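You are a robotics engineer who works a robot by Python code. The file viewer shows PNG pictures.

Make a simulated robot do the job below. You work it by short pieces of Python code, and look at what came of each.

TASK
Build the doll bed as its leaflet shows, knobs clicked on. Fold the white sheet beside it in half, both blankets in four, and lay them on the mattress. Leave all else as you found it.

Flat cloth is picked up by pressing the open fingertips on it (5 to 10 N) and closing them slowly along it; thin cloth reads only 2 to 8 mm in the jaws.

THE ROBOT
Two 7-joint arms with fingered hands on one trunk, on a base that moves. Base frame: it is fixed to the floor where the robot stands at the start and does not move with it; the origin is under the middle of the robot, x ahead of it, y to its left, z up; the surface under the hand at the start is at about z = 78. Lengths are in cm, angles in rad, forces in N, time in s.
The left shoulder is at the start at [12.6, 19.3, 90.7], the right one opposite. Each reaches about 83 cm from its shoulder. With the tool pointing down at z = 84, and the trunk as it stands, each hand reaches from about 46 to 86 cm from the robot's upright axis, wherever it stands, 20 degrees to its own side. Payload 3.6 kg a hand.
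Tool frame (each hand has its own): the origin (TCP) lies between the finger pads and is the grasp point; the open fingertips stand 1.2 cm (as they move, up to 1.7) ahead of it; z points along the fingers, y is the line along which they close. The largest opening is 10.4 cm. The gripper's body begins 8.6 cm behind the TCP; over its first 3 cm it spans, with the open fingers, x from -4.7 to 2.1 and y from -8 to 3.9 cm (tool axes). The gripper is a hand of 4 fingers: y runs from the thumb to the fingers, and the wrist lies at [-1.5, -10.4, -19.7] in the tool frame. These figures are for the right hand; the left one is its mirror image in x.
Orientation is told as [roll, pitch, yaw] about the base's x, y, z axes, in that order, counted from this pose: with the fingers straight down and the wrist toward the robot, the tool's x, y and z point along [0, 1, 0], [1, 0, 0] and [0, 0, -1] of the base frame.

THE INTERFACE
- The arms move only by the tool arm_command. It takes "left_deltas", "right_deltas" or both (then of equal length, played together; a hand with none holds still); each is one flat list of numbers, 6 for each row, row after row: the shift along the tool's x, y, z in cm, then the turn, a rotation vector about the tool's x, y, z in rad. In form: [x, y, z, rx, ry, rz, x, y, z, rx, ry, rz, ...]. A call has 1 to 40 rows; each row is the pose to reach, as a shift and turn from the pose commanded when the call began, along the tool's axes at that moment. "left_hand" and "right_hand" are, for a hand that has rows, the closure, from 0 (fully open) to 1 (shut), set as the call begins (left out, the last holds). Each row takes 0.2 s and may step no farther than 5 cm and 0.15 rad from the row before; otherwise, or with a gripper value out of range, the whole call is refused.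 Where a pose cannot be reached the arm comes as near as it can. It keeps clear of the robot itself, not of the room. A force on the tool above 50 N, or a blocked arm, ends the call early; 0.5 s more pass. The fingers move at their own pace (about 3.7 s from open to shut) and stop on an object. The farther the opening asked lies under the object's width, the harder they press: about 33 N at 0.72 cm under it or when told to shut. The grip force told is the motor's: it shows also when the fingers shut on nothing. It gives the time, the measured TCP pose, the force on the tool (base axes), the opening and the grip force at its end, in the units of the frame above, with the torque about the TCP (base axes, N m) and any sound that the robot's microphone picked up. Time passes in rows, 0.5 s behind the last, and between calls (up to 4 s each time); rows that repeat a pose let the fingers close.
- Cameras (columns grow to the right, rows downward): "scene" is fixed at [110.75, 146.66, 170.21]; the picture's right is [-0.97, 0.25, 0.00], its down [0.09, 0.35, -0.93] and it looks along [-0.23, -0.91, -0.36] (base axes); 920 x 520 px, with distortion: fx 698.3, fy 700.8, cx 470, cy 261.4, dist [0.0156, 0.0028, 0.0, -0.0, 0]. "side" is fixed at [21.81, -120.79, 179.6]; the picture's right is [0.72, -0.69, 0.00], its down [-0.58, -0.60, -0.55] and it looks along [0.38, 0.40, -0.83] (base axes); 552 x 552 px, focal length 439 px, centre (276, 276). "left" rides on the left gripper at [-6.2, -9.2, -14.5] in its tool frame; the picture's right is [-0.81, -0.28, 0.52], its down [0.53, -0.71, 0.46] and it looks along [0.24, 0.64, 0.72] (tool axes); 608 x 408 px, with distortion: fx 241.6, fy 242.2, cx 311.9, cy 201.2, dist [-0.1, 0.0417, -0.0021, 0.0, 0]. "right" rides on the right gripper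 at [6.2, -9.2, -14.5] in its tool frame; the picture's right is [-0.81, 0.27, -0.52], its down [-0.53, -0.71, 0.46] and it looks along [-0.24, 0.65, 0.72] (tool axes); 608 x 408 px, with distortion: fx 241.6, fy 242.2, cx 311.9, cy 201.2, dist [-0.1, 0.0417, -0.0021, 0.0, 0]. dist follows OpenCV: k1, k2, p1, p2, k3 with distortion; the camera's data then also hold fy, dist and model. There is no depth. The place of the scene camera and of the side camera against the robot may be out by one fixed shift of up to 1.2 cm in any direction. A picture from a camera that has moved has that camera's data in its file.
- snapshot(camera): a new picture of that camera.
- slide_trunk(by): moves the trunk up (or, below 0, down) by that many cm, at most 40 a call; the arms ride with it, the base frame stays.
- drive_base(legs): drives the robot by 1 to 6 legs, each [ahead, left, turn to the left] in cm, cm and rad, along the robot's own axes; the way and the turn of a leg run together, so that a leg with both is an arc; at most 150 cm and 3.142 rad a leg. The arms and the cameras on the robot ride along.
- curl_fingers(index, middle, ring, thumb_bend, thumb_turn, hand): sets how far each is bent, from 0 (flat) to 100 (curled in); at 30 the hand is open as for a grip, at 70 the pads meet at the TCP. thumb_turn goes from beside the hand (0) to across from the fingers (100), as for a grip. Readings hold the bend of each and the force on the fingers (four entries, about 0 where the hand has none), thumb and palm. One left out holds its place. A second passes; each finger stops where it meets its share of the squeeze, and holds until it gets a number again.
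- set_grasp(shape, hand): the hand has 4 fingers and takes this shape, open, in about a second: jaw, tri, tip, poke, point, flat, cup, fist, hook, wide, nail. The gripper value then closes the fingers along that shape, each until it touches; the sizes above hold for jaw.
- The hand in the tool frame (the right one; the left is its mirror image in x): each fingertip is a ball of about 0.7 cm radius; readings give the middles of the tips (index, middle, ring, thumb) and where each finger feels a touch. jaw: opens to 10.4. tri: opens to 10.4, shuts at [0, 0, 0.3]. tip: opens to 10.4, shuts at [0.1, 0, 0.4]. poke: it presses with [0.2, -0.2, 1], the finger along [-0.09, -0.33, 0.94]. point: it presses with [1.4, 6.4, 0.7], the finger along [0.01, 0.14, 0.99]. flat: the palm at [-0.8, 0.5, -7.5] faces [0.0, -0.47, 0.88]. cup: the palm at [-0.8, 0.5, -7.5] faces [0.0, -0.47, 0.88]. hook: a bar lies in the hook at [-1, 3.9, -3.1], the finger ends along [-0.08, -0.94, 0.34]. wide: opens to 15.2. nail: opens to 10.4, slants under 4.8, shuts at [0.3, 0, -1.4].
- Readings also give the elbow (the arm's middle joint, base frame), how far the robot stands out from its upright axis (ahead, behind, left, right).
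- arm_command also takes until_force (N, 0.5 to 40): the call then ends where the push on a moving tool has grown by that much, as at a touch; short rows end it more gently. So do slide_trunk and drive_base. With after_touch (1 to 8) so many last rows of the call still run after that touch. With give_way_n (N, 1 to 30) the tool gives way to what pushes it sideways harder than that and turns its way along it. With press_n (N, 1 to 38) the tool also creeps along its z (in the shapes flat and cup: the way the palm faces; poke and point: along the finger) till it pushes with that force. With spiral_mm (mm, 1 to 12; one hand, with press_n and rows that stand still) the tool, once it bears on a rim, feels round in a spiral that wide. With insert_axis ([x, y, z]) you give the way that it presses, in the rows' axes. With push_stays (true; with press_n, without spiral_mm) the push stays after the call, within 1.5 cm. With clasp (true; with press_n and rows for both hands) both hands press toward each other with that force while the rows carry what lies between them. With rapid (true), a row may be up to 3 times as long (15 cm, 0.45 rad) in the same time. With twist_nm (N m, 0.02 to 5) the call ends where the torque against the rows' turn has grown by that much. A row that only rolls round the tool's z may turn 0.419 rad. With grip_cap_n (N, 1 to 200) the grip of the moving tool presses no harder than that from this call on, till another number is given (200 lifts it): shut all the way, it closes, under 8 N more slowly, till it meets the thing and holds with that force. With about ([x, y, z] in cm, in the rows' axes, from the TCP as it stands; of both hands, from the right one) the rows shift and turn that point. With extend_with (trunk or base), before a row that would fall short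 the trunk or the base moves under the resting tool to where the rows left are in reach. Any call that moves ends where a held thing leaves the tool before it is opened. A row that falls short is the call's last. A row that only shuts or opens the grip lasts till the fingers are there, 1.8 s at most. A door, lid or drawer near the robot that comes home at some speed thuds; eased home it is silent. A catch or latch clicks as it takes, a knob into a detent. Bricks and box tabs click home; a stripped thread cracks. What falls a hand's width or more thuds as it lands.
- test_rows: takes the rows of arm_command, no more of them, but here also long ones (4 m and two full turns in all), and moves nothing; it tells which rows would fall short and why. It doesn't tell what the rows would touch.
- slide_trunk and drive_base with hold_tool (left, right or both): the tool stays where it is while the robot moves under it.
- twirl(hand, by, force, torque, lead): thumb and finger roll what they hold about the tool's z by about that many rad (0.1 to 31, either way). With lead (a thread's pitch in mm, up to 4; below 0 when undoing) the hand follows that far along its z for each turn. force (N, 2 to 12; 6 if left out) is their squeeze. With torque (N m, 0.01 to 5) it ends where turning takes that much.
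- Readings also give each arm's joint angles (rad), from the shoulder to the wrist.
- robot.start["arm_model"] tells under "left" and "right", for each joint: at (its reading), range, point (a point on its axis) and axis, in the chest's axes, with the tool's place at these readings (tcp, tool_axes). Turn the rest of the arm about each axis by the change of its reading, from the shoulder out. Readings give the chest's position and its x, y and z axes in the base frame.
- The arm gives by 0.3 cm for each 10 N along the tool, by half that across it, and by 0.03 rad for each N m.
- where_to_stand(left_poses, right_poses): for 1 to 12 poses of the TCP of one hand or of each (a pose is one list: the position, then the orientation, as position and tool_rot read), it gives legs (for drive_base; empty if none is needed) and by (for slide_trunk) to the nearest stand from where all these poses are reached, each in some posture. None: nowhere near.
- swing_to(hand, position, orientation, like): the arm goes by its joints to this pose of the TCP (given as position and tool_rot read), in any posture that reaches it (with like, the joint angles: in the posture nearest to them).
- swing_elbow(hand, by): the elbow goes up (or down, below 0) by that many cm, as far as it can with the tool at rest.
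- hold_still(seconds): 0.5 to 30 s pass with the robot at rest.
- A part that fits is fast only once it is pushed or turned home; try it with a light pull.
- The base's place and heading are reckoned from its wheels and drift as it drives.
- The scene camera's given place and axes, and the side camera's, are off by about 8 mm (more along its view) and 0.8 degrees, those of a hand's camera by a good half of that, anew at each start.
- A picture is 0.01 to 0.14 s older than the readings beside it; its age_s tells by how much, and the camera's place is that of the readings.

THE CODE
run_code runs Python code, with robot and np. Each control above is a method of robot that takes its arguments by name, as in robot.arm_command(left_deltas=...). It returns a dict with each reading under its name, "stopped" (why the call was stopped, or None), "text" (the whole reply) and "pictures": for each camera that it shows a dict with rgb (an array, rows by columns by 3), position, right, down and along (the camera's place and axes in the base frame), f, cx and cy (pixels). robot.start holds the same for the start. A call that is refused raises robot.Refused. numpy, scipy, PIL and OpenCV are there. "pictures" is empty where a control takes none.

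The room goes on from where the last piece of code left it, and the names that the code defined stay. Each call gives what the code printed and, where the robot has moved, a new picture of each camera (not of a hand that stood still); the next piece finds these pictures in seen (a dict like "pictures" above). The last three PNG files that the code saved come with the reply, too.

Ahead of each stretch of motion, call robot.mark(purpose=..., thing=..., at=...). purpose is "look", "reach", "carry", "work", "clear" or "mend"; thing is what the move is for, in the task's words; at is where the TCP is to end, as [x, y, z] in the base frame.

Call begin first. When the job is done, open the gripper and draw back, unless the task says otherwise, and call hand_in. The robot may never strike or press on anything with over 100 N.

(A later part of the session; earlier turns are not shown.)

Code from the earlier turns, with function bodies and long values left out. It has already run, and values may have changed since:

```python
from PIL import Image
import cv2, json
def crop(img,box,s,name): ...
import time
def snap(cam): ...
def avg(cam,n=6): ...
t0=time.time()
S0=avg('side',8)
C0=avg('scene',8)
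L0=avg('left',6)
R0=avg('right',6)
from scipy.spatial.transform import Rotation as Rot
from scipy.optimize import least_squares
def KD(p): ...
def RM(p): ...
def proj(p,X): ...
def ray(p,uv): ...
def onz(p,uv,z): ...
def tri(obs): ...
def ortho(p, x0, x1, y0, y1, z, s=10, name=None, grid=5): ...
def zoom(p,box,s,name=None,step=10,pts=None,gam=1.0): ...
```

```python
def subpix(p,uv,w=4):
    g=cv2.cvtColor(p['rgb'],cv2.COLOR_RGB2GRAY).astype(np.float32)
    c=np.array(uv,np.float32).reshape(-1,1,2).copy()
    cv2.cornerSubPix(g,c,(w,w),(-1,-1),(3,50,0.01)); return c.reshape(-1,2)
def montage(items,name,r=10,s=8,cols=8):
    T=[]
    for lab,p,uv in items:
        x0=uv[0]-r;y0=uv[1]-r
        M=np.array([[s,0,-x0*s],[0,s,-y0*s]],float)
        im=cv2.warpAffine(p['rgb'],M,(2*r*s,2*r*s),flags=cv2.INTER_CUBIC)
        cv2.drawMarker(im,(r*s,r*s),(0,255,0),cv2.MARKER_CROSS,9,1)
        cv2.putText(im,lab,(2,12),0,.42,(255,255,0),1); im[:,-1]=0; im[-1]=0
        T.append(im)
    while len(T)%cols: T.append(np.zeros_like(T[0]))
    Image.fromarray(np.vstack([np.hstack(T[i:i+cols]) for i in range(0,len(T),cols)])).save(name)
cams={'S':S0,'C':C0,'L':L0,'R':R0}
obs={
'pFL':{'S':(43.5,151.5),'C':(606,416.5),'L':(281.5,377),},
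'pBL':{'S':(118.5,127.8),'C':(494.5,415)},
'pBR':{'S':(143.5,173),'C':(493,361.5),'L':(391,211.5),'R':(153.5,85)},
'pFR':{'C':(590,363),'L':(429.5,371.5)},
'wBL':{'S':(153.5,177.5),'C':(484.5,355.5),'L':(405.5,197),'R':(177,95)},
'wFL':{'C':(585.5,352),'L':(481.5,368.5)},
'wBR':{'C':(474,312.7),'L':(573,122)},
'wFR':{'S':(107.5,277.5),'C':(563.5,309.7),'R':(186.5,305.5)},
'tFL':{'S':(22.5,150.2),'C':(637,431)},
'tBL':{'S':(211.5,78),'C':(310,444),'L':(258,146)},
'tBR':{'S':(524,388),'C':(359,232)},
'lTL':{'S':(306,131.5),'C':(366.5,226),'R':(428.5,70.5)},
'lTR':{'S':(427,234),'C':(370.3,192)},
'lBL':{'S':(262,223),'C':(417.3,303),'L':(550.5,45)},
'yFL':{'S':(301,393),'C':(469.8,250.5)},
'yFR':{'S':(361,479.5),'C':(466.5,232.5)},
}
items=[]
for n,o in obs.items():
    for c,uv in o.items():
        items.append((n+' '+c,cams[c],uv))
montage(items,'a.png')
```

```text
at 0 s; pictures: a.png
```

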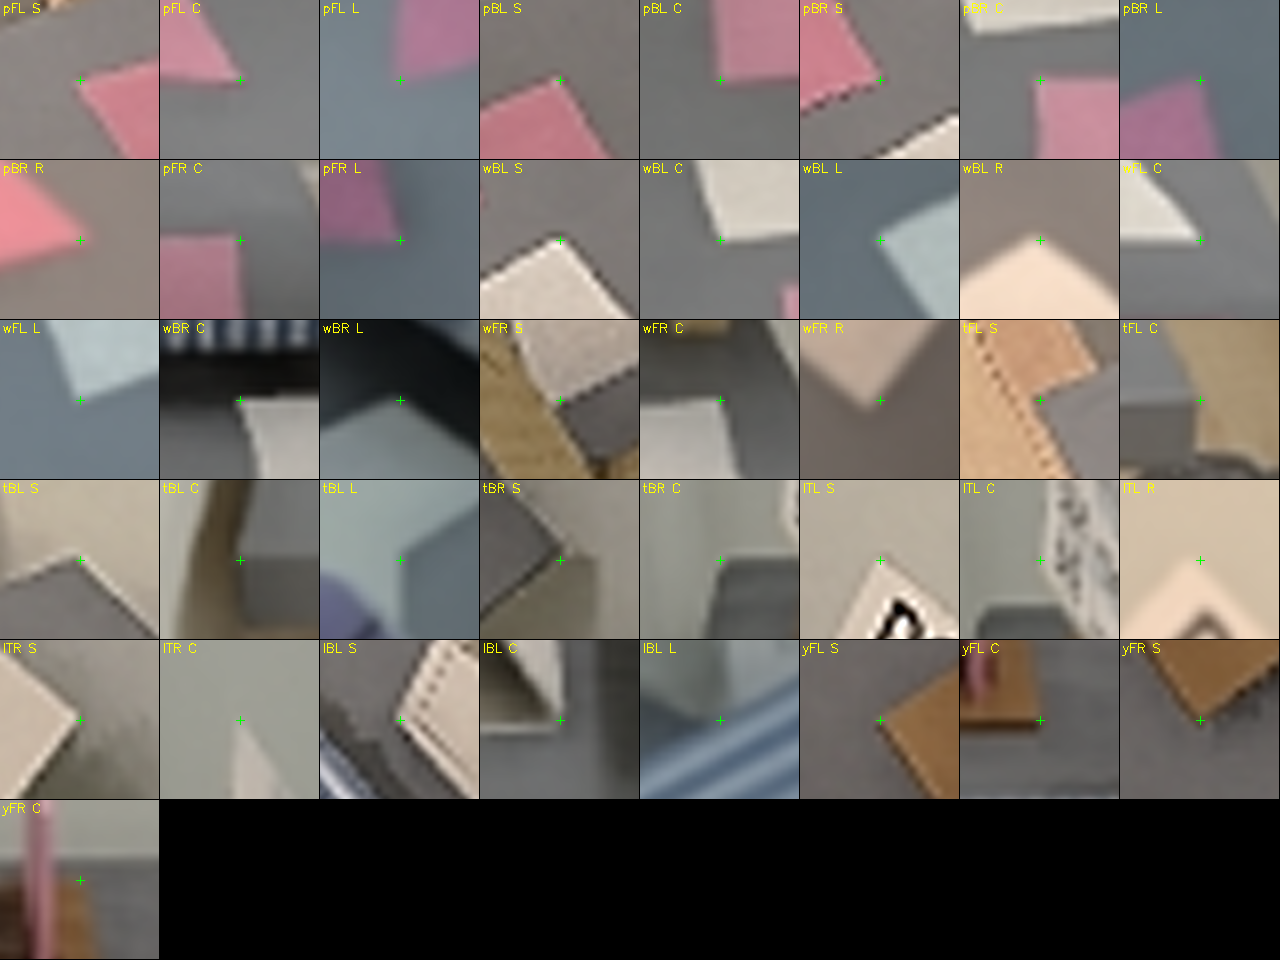

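```python
RB=np.array([[0,1,0],[1,0,0],[0,0,-1.]]).T
def rpy2R(r): return Rot.from_euler('xyz',r).as_matrix()@RB
def R2rpy(R): return Rot.from_matrix(R@RB.T).as_euler('xyz')
st=robot.start
def tips(r,h):
    return np.array(r[h+'_position'])+np.array(r[h+'_fingertips'])@rpy2R(r[h+'_tool_rot']).T
obs['pBR']['S']=(143.7,172.9); obs['pBR']['C']=(492.4,361.1); obs['pBR']['R']=(154.3,84.9); obs['pFR']['C']=(589.7,362.4)
obs['wBL']['S']=(153.7,176.9); obs['wBL']['R']=(176.8,94.2); obs['wBR']['L']=(573,121.5); obs['wFR']['R']=(184.8,306.9); obs['wFR']['S']=(107.3,278.3)
obs['tFL']['S']=(22.2,149.9); obs['tFL']['C']=(636.7,431.3); obs['tBL']['C']=(310,443.6); obs['tBL']['L']=(258,145.2); obs['tBR']['C']=(358.8,231.6)
obs['lTL']['R']=(428,70.2); del obs['lBL']['L']; obs['lBL']['C']=(417.6,303.5); obs['pFL']['L']=(281,377.2); obs['pBL']['S']=(118.5,127.5)
flat=['pFL','pBL','pBR','pFR','wBL','wFL','wBR','wFR']; tab=['tFL','tBL','tBR']
def pert(p,d):
    q=dict(p); M=RM(p)@Rot.from_rotvec(d[3:6]).as_matrix().T
    q['position']=np.array(p['position'])+d[:3]; q['right'],q['down'],q['along']=M; return q
names=list(obs); cn=['S','C','L','R']
X0=np.array([tri([(cams[c],uv) for c,uv in obs[n].items()])[0] for n in names])
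def res(x):
    cs={c:pert(cams[c],x[6*i:6*i+6]) for i,c in enumerate(cn)}
    X=x[25:].reshape(-1,3); r=[]
    for i,c in enumerate(cn):
        s=(0.5,0.008) if c in 'SC' else (0.28,0.0046)
        r+=list(x[6*i:6*i+3]/s[0])+list(x[6*i+3:6*i+6]/s[1])
    r.append((x[24]-78)/0.5)
    for n,Xi in zip(names,X):
        for c,uv in obs[n].items(): r+=list((proj(cs[c],Xi)[0]-uv)/0.4)
        if n in flat: r.append((Xi[2]-x[24]-0.2)/0.1)
        if n in tab: r.append((Xi[2]-x[24])/0.03)
    return np.array(r)
sol=least_squares(res,np.r_[np.zeros(24),78,X0.ravel()])
print(sol.cost,sol.x[24]); 
for i,c in enumerate(cn): print(c,sol.x[6*i:6*i+3],np.degrees(sol.x[6*i+3:6*i+6]))
CS={c:pert(cams[c],sol.x[6*i:6*i+6]) for i,c in enumerate(cn)}
for n,Xi in zip(names,sol.x[25:].reshape(-1,3)): print(n,Xi,[ (c,np.round(proj(CS[c],Xi)[0]-uv,1)) for c,uv in obs[n].items()])
T=np.vstack([tips(st,'left'),tips(st,'right')])
zoom(CS['S'],(0,70,150,260),6,'a.png',pts=proj(CS['S'],T))
zoom(CS['C'],(510,200,600,290),10,'b.png',pts=proj(CS['C'],T))
Image.fromarray(np.hstack([zoom(CS['L'],(260,160,380,360),5,pts=proj(CS['L'],T[:4])),zoom(CS['R'],(260,160,380,360),5,pts=proj(CS['R'],T[4:]))])).save('c.png')
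```

```text
22.449280000476975 77.63713771619024
S [-0.72 -0.04 -0.48] [-0.25  0.44 -0.02]
C [ 0.04  0.12 -0.33] [-0.31  0.27  0.07]
L [ 0.24 -0.18  0.31] [-0.15  0.03  0.23]
R [-0.03  0.15  0.05] [-0.08 -0.13  0.15]
pFL [44.93 17.68 77.9 ] [('S', array([0.2, 0.3])), ('C', array([-0.2,  0.1])), ('L', array([-0.1,  0.2]))]
pBL [70.17 10.79 77.88] [('S', array([ 0.3, -0. ])), ('C', array([0.2, 0.1]))]
pBR [ 63.5  -14.32  77.89] [('S', array([0.1, 0. ])), ('C', array([0.3, 0.3])), ('L', array([-0.,  0.])), ('R', array([ 0.2, -0.1]))]
pFR [38.35 -7.27 77.93] [('C', array([-0.3,  0.4])), ('L', array([0.1, 0.1]))]
wBL [ 64.74 -18.14  77.86] [('S', array([0.1, 0.3])), ('C', array([ 0.1, -0. ])), ('L', array([-0.2, -0.5])), ('R', array([-0.4,  0.2]))]
wFL [ 36.77 -13.48  77.82] [('C', array([ 0.3, -0.1])), ('L', array([-0. , -0.1]))]
wBR [ 60.57 -46.04  77.83] [('C', array([-0. , -0.1])), ('L', array([-0.,  0.]))]
wFR [ 32.66 -41.37  77.84] [('S', array([-0.5,  0.3])), ('C', array([-0.5,  0. ])), ('R', array([ 0. , -0.1]))]
tFL [40.3  24.32 77.62] [('S', array([-0.1, -0.6])), ('C', array([ 0.1, -0.5]))]
tBL [112.87  11.4   77.64] [('S', array([-0.1, -0.2])), ('C', array([-0.1, -0. ])), ('L', array([0.2, 0.2]))]
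tBR [  87.19 -136.43   77.63] [('S', array([ 0.3, -0.3])), ('C', array([ 0.6, -0.1]))]
lTL [ 91.35 -58.78 104.4 ] [('S', array([ 0.1, -0.1])), ('C', array([0.2, 0.4])), ('R', array([ 0.2, -0.1]))]
lTR [  85.78 -100.42  104.26] [('S', array([-0.4,  0.4])), ('C', array([-0.8, -0.6]))]
lBL [ 76.64 -56.63  78.06] [('S', array([-0.2,  0.1])), ('C', array([-0.2, -0.1]))]
yFL [  48.1  -100.83   78.27] [('S', array([ 0., -0.])), ('C', array([0., 0.]))]
yFR [  43.95 -122.55   78.29] [('S', array([ 0.1, -0.1])), ('C', array([0.2, 0.1]))]
at 0 s; pictures: a.png, b.png, c.png
```

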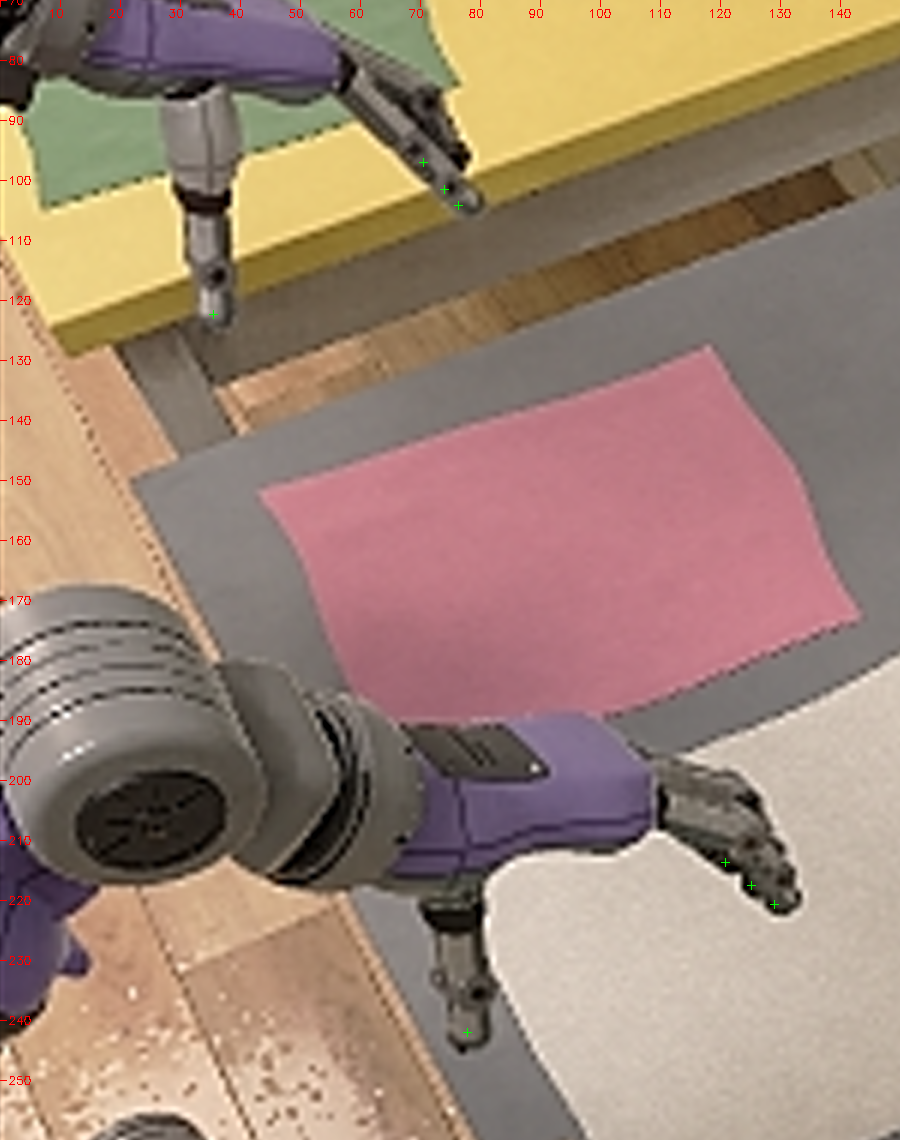

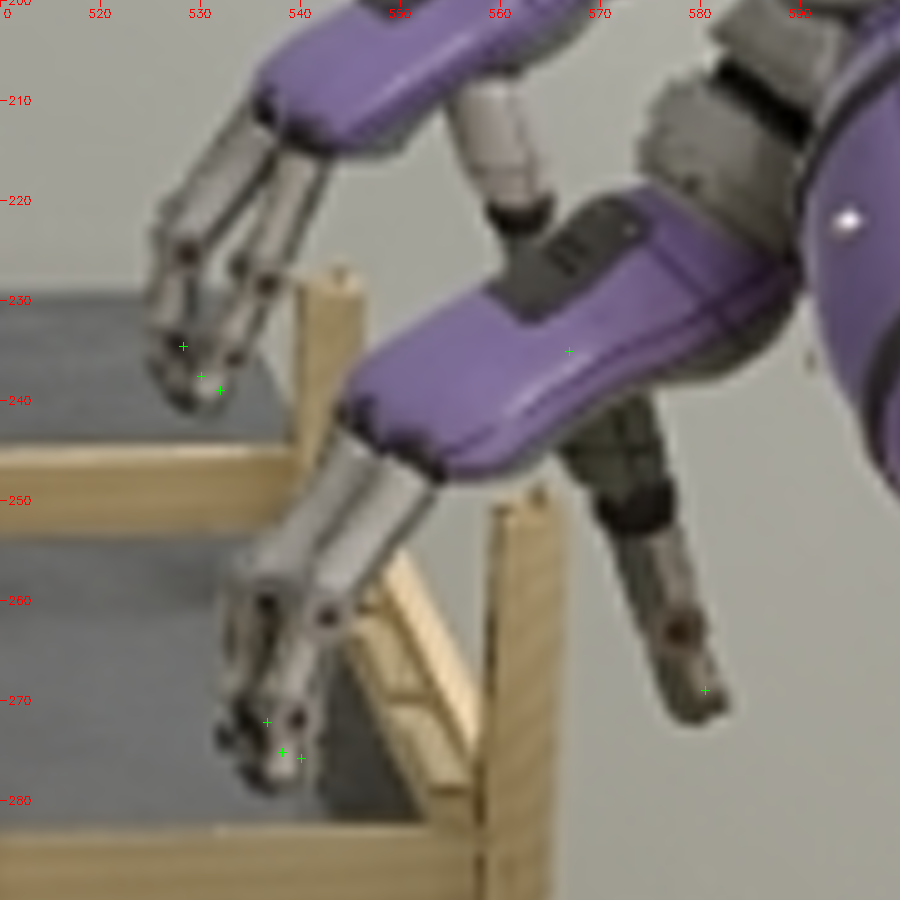

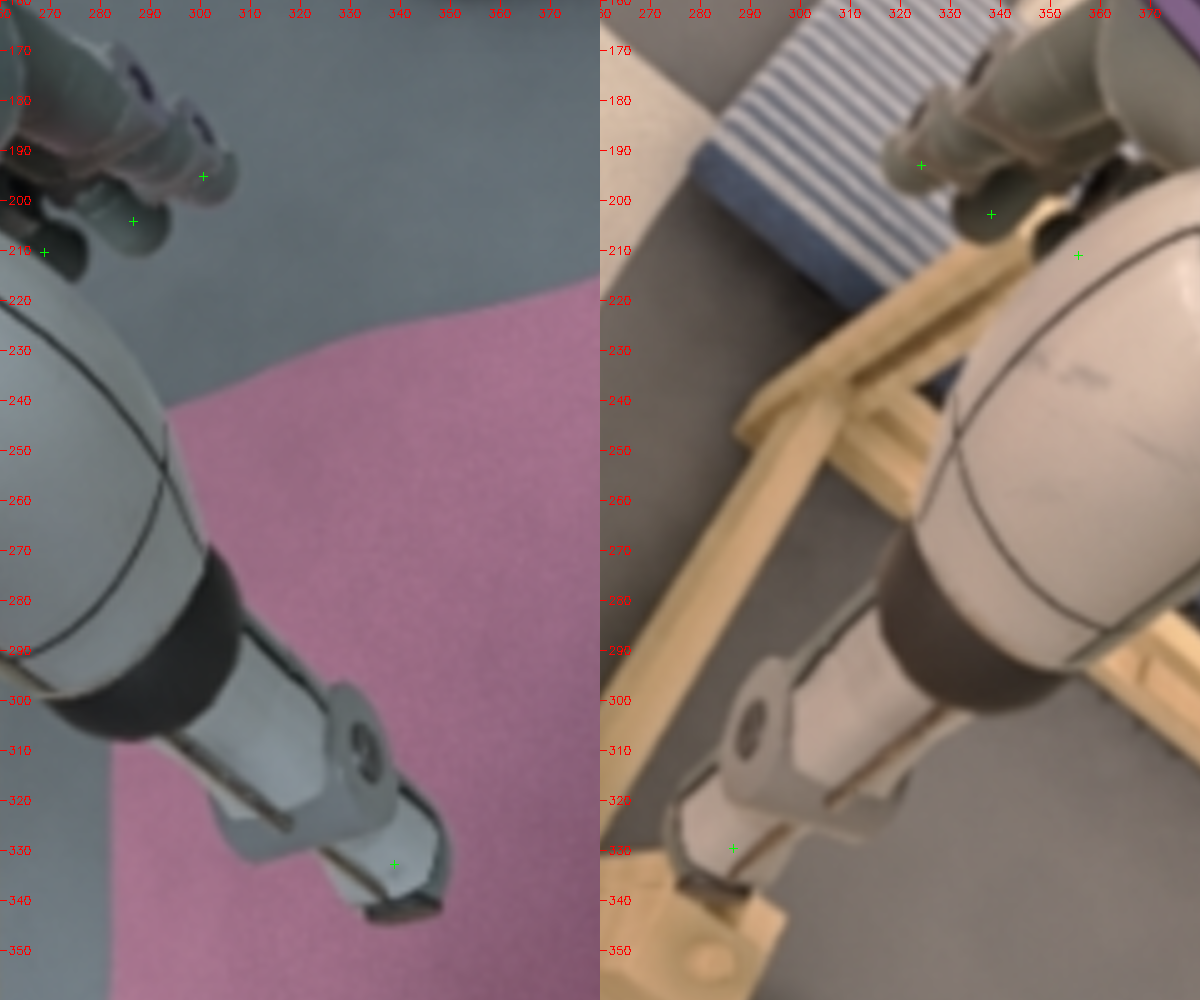

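```python
TH=-0.173
RT=Rot.from_euler('z',TH).as_matrix()
def toT(X): return np.array(X,float)@RT
def frT(U): return np.array(U,float)@RT.T
def camT(p):
    q=dict(p); q['position']=toT(p['position'])
    for k in('right','down','along'): q[k]=toT(p[k])
    return q
ST,CT,LT,RT0=[camT(CS[c]) for c in 'SCLR']
for n,Xi in zip(names,sol.x[25:].reshape(-1,3)): print(n,toT(Xi))
zoom(S0,(75,215,275,435),5.5,'a.png')
ortho(ST,30,85,-90,-25,84,14,'b.png')
ortho(ST,60,112,-122,-85,79,20,'c.png')
```

```text
pFL [41.22 25.15 77.9 ]
pBL [67.26 22.71 77.88]
pBR [65.02 -3.17 77.89]
pFR [39.03 -0.56 77.93]
wBL [66.89 -6.73 77.86]
wFL [38.54 -6.94 77.82]
wBR [ 67.59 -34.92  77.83]
wFR [ 39.3  -35.13  77.84]
tFL [35.51 30.89 77.62]
tBL [109.22  30.66  77.64]
tBR [ 109.37 -119.39   77.63]
lTL [100.11 -42.18 104.4 ]
lTR [101.78 -84.15 104.26]
lBL [ 85.24 -42.59  78.06]
yFL [ 64.74 -91.04  78.27]
yFR [  64.39 -113.16   78.29]
at 0 s; pictures: a.png, b.png, c.png
```

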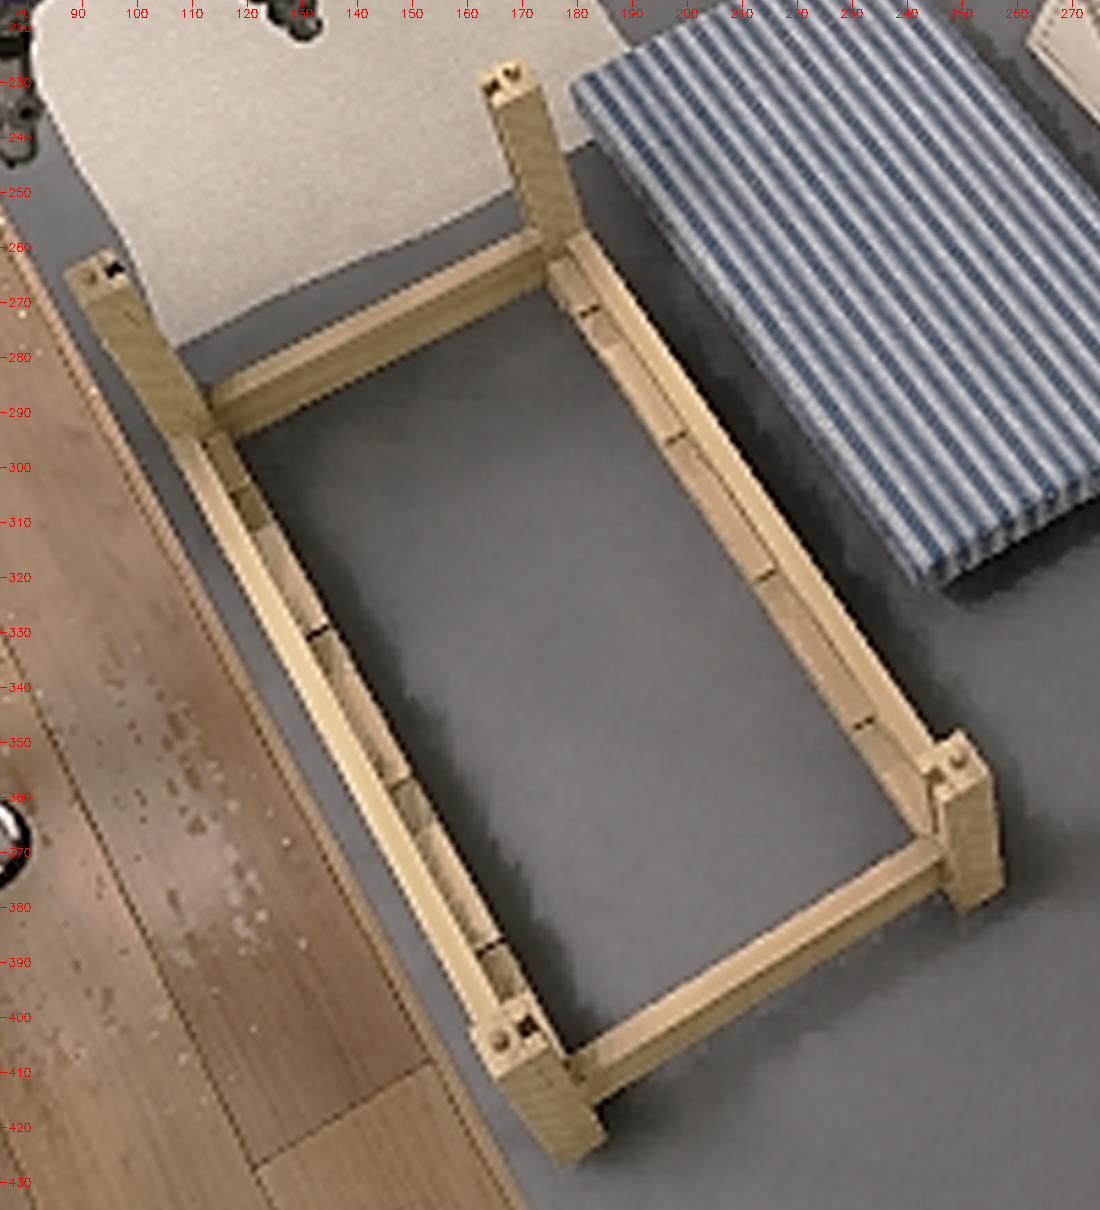

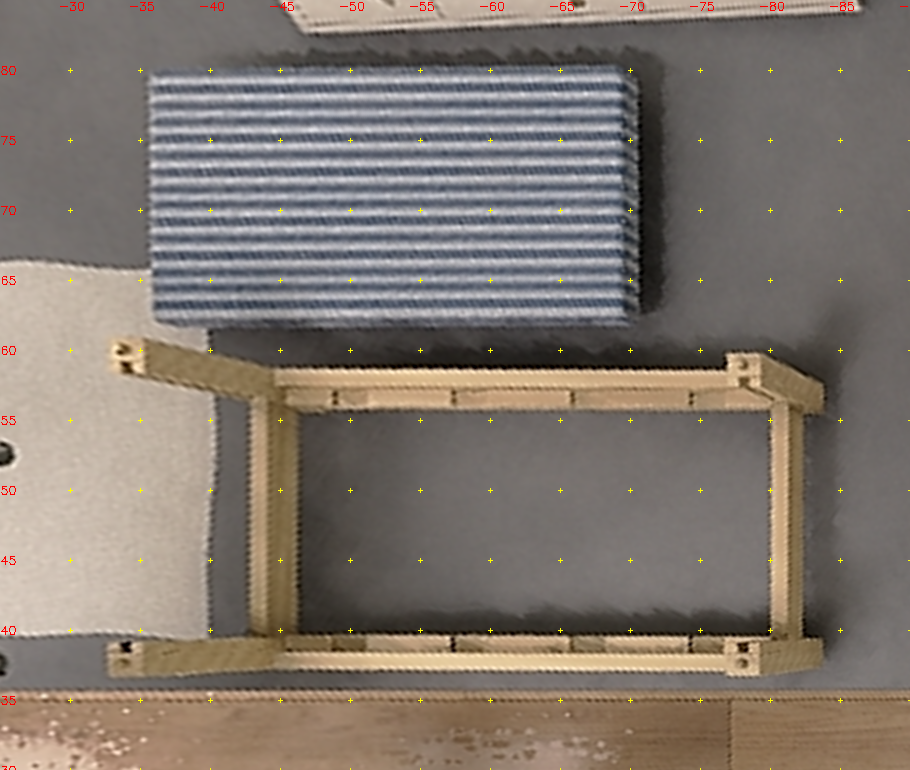

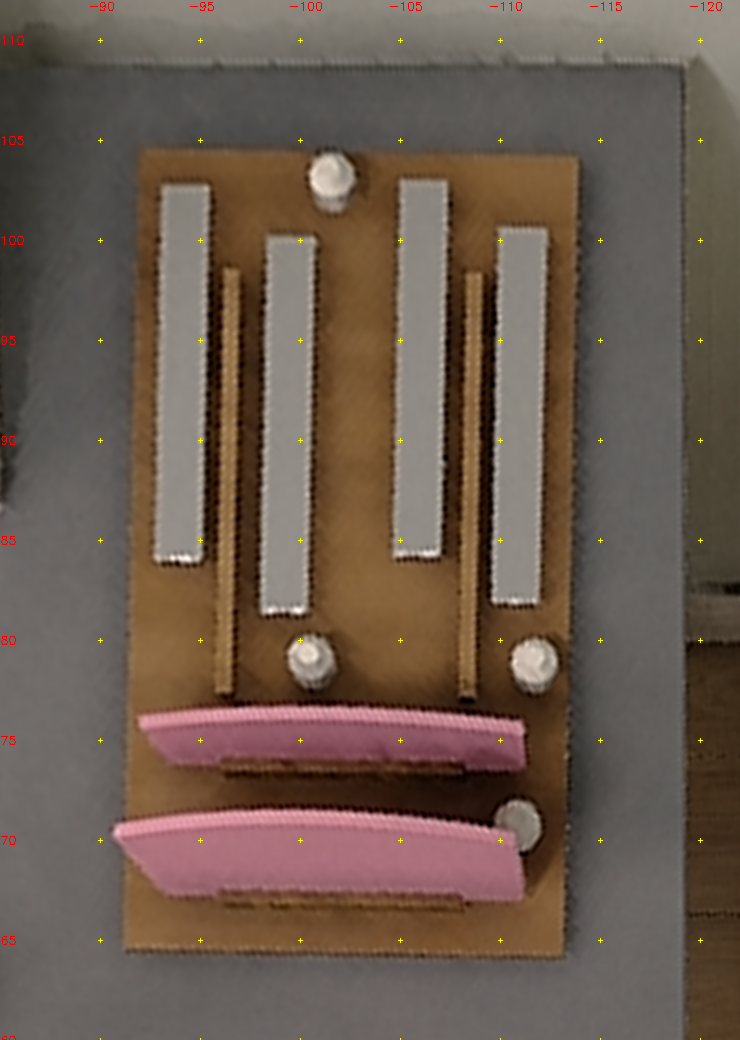

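```python
zoom(C0,(560,140,860,520),3,'a.png',20)
zoom(S0,(0,160,140,420),4,'b.png',20)
print(onz(CT,[(620,372),(900,366)],0))
for uv in [(626,455),(690,370),(640,440),(620,290),(700,310),(668,490)]:
    for vv in (12,0,-12):
        d=ray(CS['C'],[uv])[0]; o=CS['C']['position']; print(uv,vv,o+d*(vv-o[1])/d[1])
print(robot.where_to_stand(right_poses=[list(frT([93,-111,79]))+[0,0,TH+1.571],list(frT([48,-50,84]))+[0,0,TH+1.571]]))
```

```text
[[ -11.7  -129.76    0.  ]
 [-151.34 -126.72    0.  ]]
(626, 455) 12 [35.57 12.   61.55]
(626, 455) 0 [28.87  0.   51.9 ]
(626, 455) -12 [ 22.17 -12.    42.26]
(690, 370) 12 [20.28 12.   83.89]
(690, 370) 0 [12.23  0.   76.24]
(690, 370) -12 [  4.17 -12.    68.58]
(640, 440) 12 [32.05 12.   65.44]
(640, 440) 0 [25.04  0.   56.14]
(640, 440) -12 [ 18.03 -12.    46.85]
(620, 290) 12 [ 41.1   12.   107.41]
(620, 290) 0 [ 34.89   0.   101.85]
(620, 290) -12 [ 28.69 -12.    96.29]
(700, 310) 12 [ 19.66  12.   100.08]
(700, 310) 0 [11.54  0.   93.86]
(700, 310) -12 [  3.43 -12.    87.65]
(668, 490) 12 [22.32 12.   48.28]
(668, 490) 0 [14.44  0.   37.46]
(668, 490) -12 [  6.57 -12.    26.63]
{'stopped': None, 'text': 'legs: None\nby: None', 'legs': None, 'by': None, 'pictures': {}}
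at 0 s; pictures: scene, side, a.png, b.png
```

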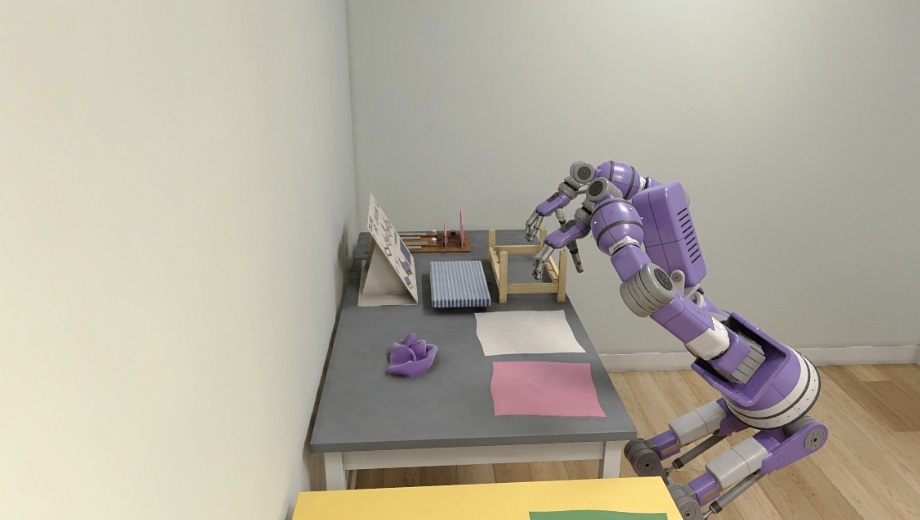

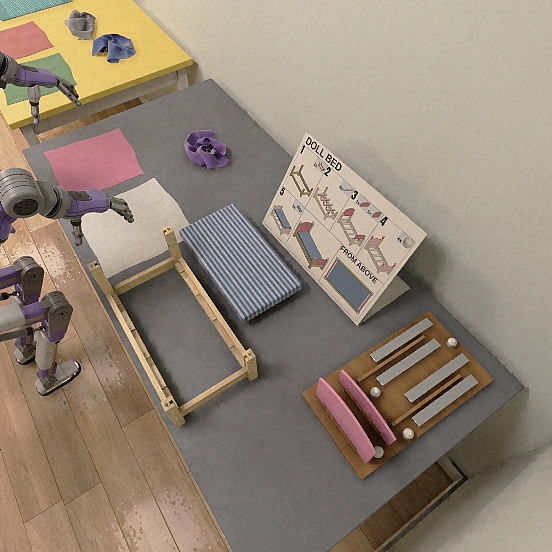

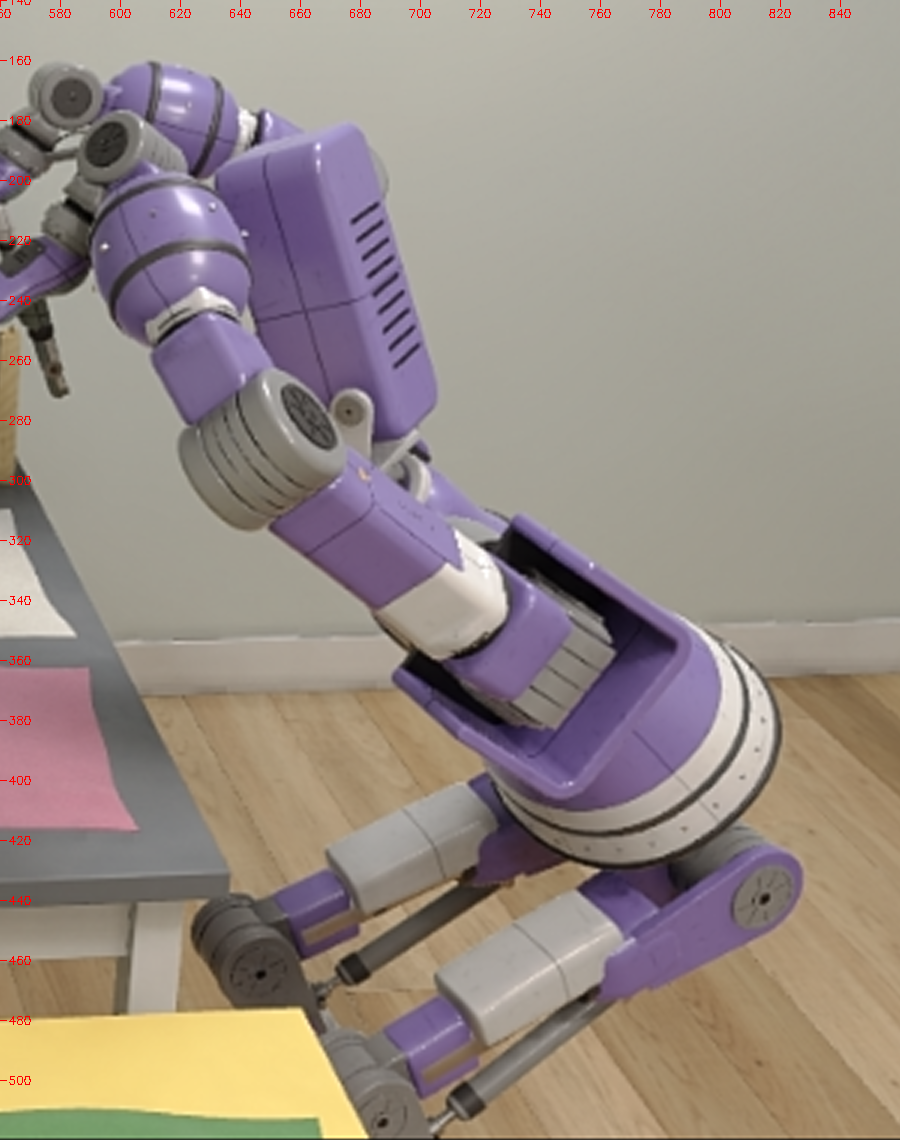

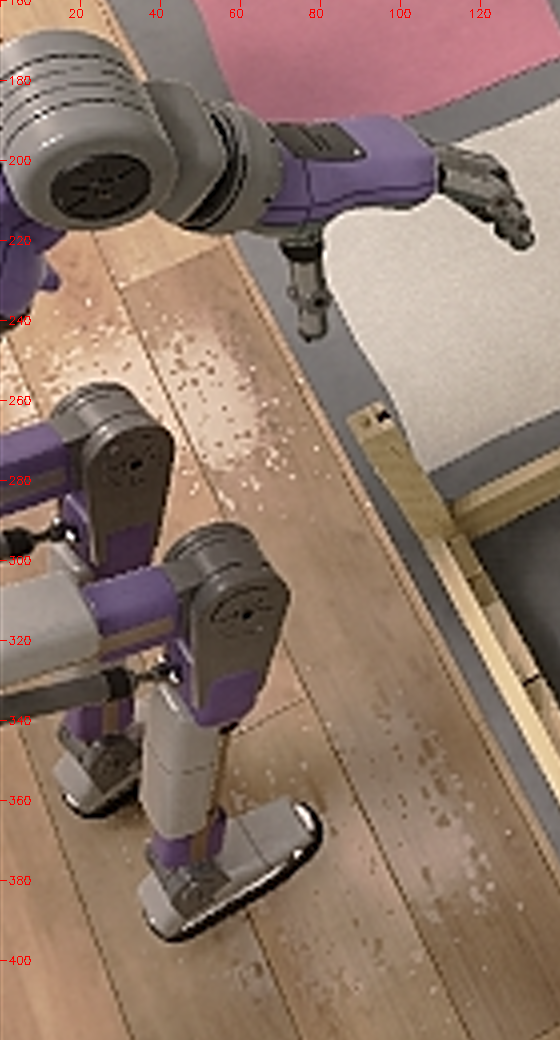

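```python
AM=robot.start['arm_model']
def fk(h,q,full=False):
    m=AM[h]; R=np.eye(3); t=np.zeros(3); pts=[]; axs=[]
    for i in range(7):
        a=np.array(m['axis'][i]); a=a/np.linalg.norm(a); p=np.array(m['point'][i])
        pts.append(R@p+t); axs.append(R@a)
        Ri=Rot.from_rotvec(a*(q[i]-m['at'][i])).as_matrix()
        t=t+R@(p-Ri@p); R=R@Ri
    P=R@np.array(m['tcp'])+t; Rt=R@np.array(m['tool_axes']).T
    return (P,Rt,np.array(pts),np.array(axs)) if full else (P,Rt)
def chest(r): return np.array(r['chest position']),np.array(r['chest axes']).T
cp,cR=chest(st)
for h in('left','right'):
    P,Rt=fk(h,st[h+'_joint angles']); print(cp+cR@P,R2rpy(cR@Rt))
    P,Rt,pts,axs=fk(h,np.zeros(7),True); print(P,Rt,pts,axs)
def wts(**k):
    r=robot.where_to_stand(**k); return r['text'].replace('\n',' ')
def poseT(U,yaw=0,pitch=0):
    R=RT@Rot.from_euler('y',pitch).as_matrix()@Rot.from_euler('z',yaw).as_matrix()@RB
    return list(frT(U))+list(R2rpy(R))
for U,y,pt in [([93,-100,79],1.571,0),([93,-100,79],1.571,-0.5),([93,-100,79],0,0),([103,-101,80],0,0),([48,-50,84],1.571,0),([68,-102,88],0,0),([93,-20,79],1.571,0),([103,-20,79],0,0)]:
    print(U,y,pt,wts(right_poses=[poseT(U,y,pt)]))
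```

```text
[ 48.27  -7.78 105.44] [ 0.  0. -0.]
[ -1.55  17.75 -82.03] [[-0.   0.8 -0.6]
 [ 1.  -0.  -0. ]
 [-0.  -0.6 -0.8]] [[  2.    12.46   0.  ]
 [  2.    19.26   0.  ]
 [  2.    19.26  -9.36]
 [  4.91  19.25 -31.2 ]
 [  1.99  19.26 -40.42]
 [  1.99  19.26 -60.  ]
 [  1.99  19.26 -65.49]] [[ 0. -1.  0.]
 [ 1.  0. -0.]
 [ 0.  0.  1.]
 [ 0. -1.  0.]
 [-0.  0.  1.]
 [-0. -1.  0.]
 [-0.  0.  1.]]
[ 36.51 -46.44 101.  ] [0. 0. 0.]
[ -1.52 -17.75 -82.05] [[-0.   0.8 -0.6]
 [ 1.   0.   0. ]
 [ 0.  -0.6 -0.8]] [[  2.   -12.46   0.  ]
 [  2.   -19.26   0.  ]
 [  2.   -19.25  -9.36]
 [  4.91 -19.25 -31.21]
 [  2.   -19.26 -40.42]
 [  2.01 -19.26 -60.01]
 [  2.01 -19.25 -65.51]] [[ 0. -1.  0.]
 [-1.  0. -0.]
 [ 0.  0. -1.]
 [ 0. -1. -0.]
 [ 0. -0. -1.]
 [-0. -1. -0.]
 [ 0.  0. -1.]]
[93, -100, 79] 1.571 0 legs: [[15.0, -82.5, 0.0], [0.0, 0.0, 0.262]] by: 20.0
[93, -100, 79] 1.571 -0.5 legs: [[15.0, -82.5, 0.0]] by: 20.0
[93, -100, 79] 0 0 legs: [[15.0, -67.5, 0.0]] by: 10.0
[103, -101, 80] 0 0 legs: [[15.0, -82.5, 0.0], [0.0, 0.0, 0.262]] by: 20.0
[48, -50, 84] 1.571 0 legs: [[7.5, -7.5, 0.0]] by: 0.0
[68, -102, 88] 0 0 legs: [[7.5, -52.5, 0.0]] by: 10.0
[93, -20, 79] 1.571 0 legs: [[30.0, -22.5, 0.0]] by: 20.0
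[103, -20, 79] 0 0 legs: [[22.5, -7.5, 0.0], [0.0, 0.0, 0.524]] by: 10.0
at 0 s; pictures: scene, side
```

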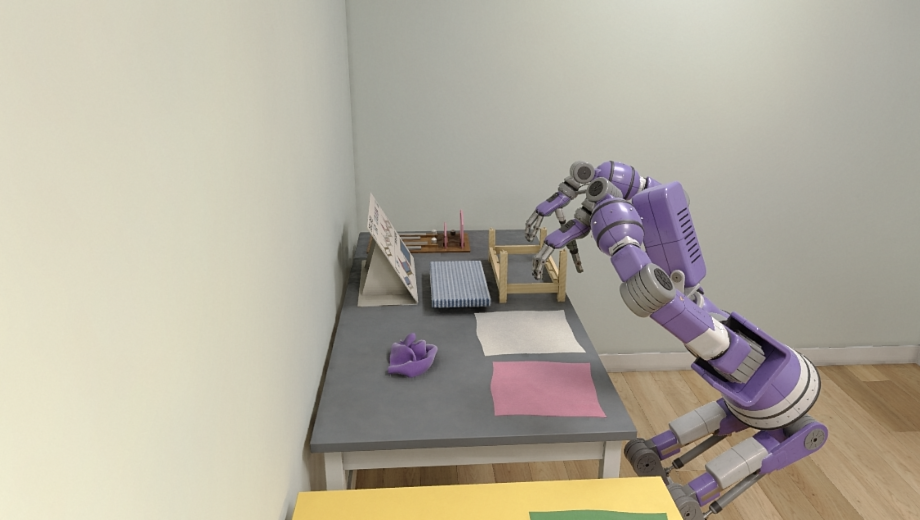

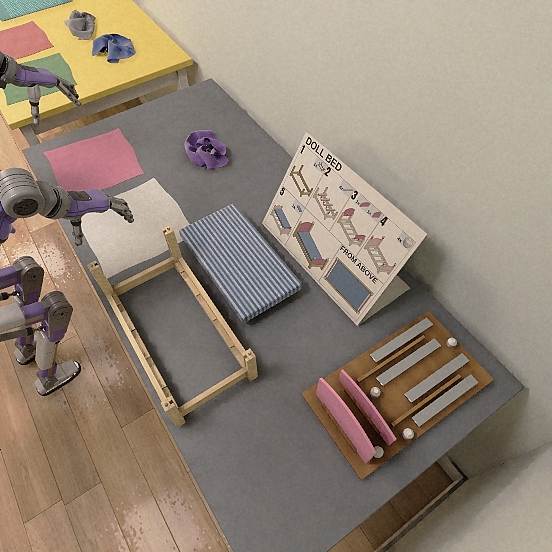

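```python
def brief(r,hs=('left','right')):
    s='t %.1f stopped %s | base %s chest %s bow %.3f trav %s out %s'%(r['t'],r['stopped'],r['robot x, y, heading'],r['chest position'],np.arcsin(-r['chest axes'][0][2]),r['trunk travel left (down, up)'],r['stands out'])
    for h in hs:
        R=RT.T@rpy2R(r[h+'_tool_rot'])
        s+='\n %s T %s rpyT %s F %s w %.2f g %.1f q %s elbT %s'%(h,toT(r[h+'_position']),np.round(R2rpy(R),3),r[h+'_force'],r[h+'_width'],r[h+'_grip_force'],np.round(r[h+'_joint angles'],2),toT(r[h+'_elbow']))
    print(s)
robot.mark(purpose='reach',thing='slats on the tray',at=list(frT([90,-99,95])))
cur=robot.slide_trunk(by=20); brief(cur); print(cur['text'])
```

```text
t 3.0 stopped None | base [0.06, -0.18, 0.001] chest [6.33, -0.0, 112.02] bow 0.560 trav [-34.2, 19.4] out [56.0, 28.0, 26.0, 53.0]
 left T [ 48.91   0.58 125.39] rpyT [0.   0.   0.17] F [0.2, 0.2, 0.2] w 10.38 g 0.1 q [ 2.66  0.   -1.06  1.25  1.28 -2.01  1.16] elbT [ 30.81  22.34 128.  ]
 right T [ 43.99 -39.46 120.91] rpyT [0.   0.   0.17] F [-0.6, 0.2, 0.1] w 10.38 g 0.1 q [ 1.    2.56 -0.43  1.65 -0.48  1.08  2.79] elbT [  6.16 -36.99 135.1 ]
t: 3.0
left_position: [48.28, -7.85, 125.39]
left_tool_rot: [0.002, 0.002, 0.0]
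left_force: [0.2, 0.2, 0.2]
left_torque: [-0.02, 0.05, 0.0]
left_width: 10.38
left_grip_force: 0.1
left_shape: jaw
left_bend: [30.0, 30.0, 30.0, 30.0, 97.0]
left_finger forces: [0.0, 0.0, 0.1, 0.1, 0.1, 0.0]
left_fingertips: [[-0.58, 5.75, 0.28], [1.09, 5.93, 0.43], [2.79, 6.06, -0.08], [0.01, -5.87, 0.25]]
left_joint angles: [2.665, 0.0, -1.063, 1.25, 1.281, -2.009, 1.155]
left_elbow: [34.2, 16.7, 128.0]
right_position: [36.54, -46.44, 120.91]
right_tool_rot: [0.0, 0.002, 0.0]
right_force: [-0.6, 0.2, 0.1]
right_torque: [-0.03, -0.06, -0.02]
right_width: 10.38
right_grip_force: 0.1
right_shape: jaw
right_bend: [30.0, 30.0, 30.0, 30.0, 97.0]
right_finger forces: [0.0, 0.0, 0.0, 0.0, 0.1, 0.0]
right_fingertips: [[0.62, 5.79, 0.32], [-1.04, 5.86, 0.4], [-2.82, 5.86, 0.0], [0.01, -5.87, 0.2]]
right_joint angles: [0.995, 2.559, -0.431, 1.646, -0.475, 1.077, 2.786]
right_elbow: [-0.3, -37.5, 135.1]
trunk travel left (down, up): [-34.2, 19.4]
robot x, y, heading: [0.06, -0.18, 0.001]
stands out: [56.0, 28.0, 26.0, 53.0]
chest position: [6.33, -0.0, 112.02]
chest axes: [[0.8472, 0.0, -0.5313], [0.0, 1.0, 0.0], [0.5313, 0.0, 0.8472]]
at 3 s; pictures: scene, right, left, side
```

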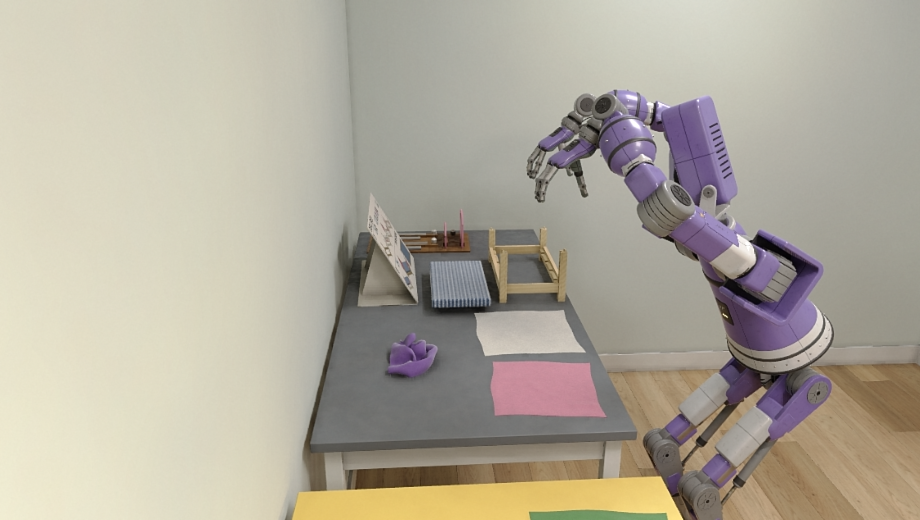

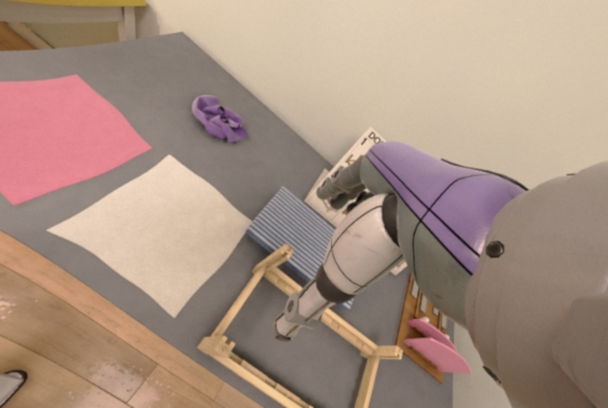

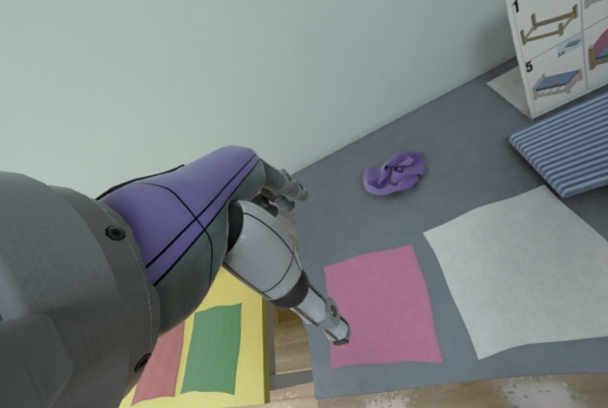

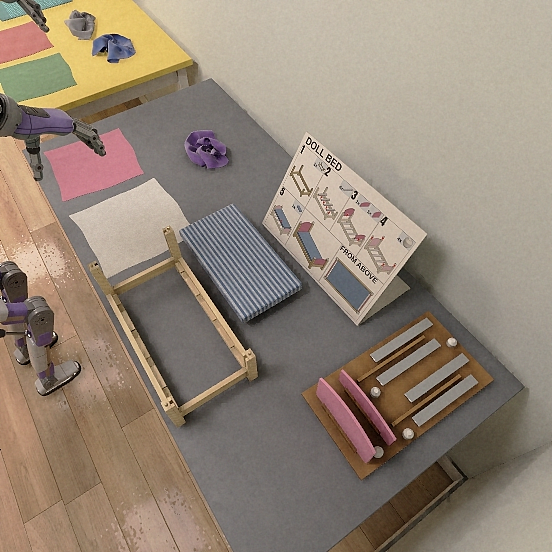

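```python
S1=avg('side',8); C1=avg('scene',8); L1=avg('left',6); R1=avg('right',6)
cur1=cur
zoom(R1,(180,180,480,408),4.5,'a.png',20)
zoom(C1,(470,215,590,315),11,'b.png',10)
zoom(L1,(480,0,608,210),5,'c.png',20)
```

```text
at 3 s; pictures: a.png, b.png, c.png
```

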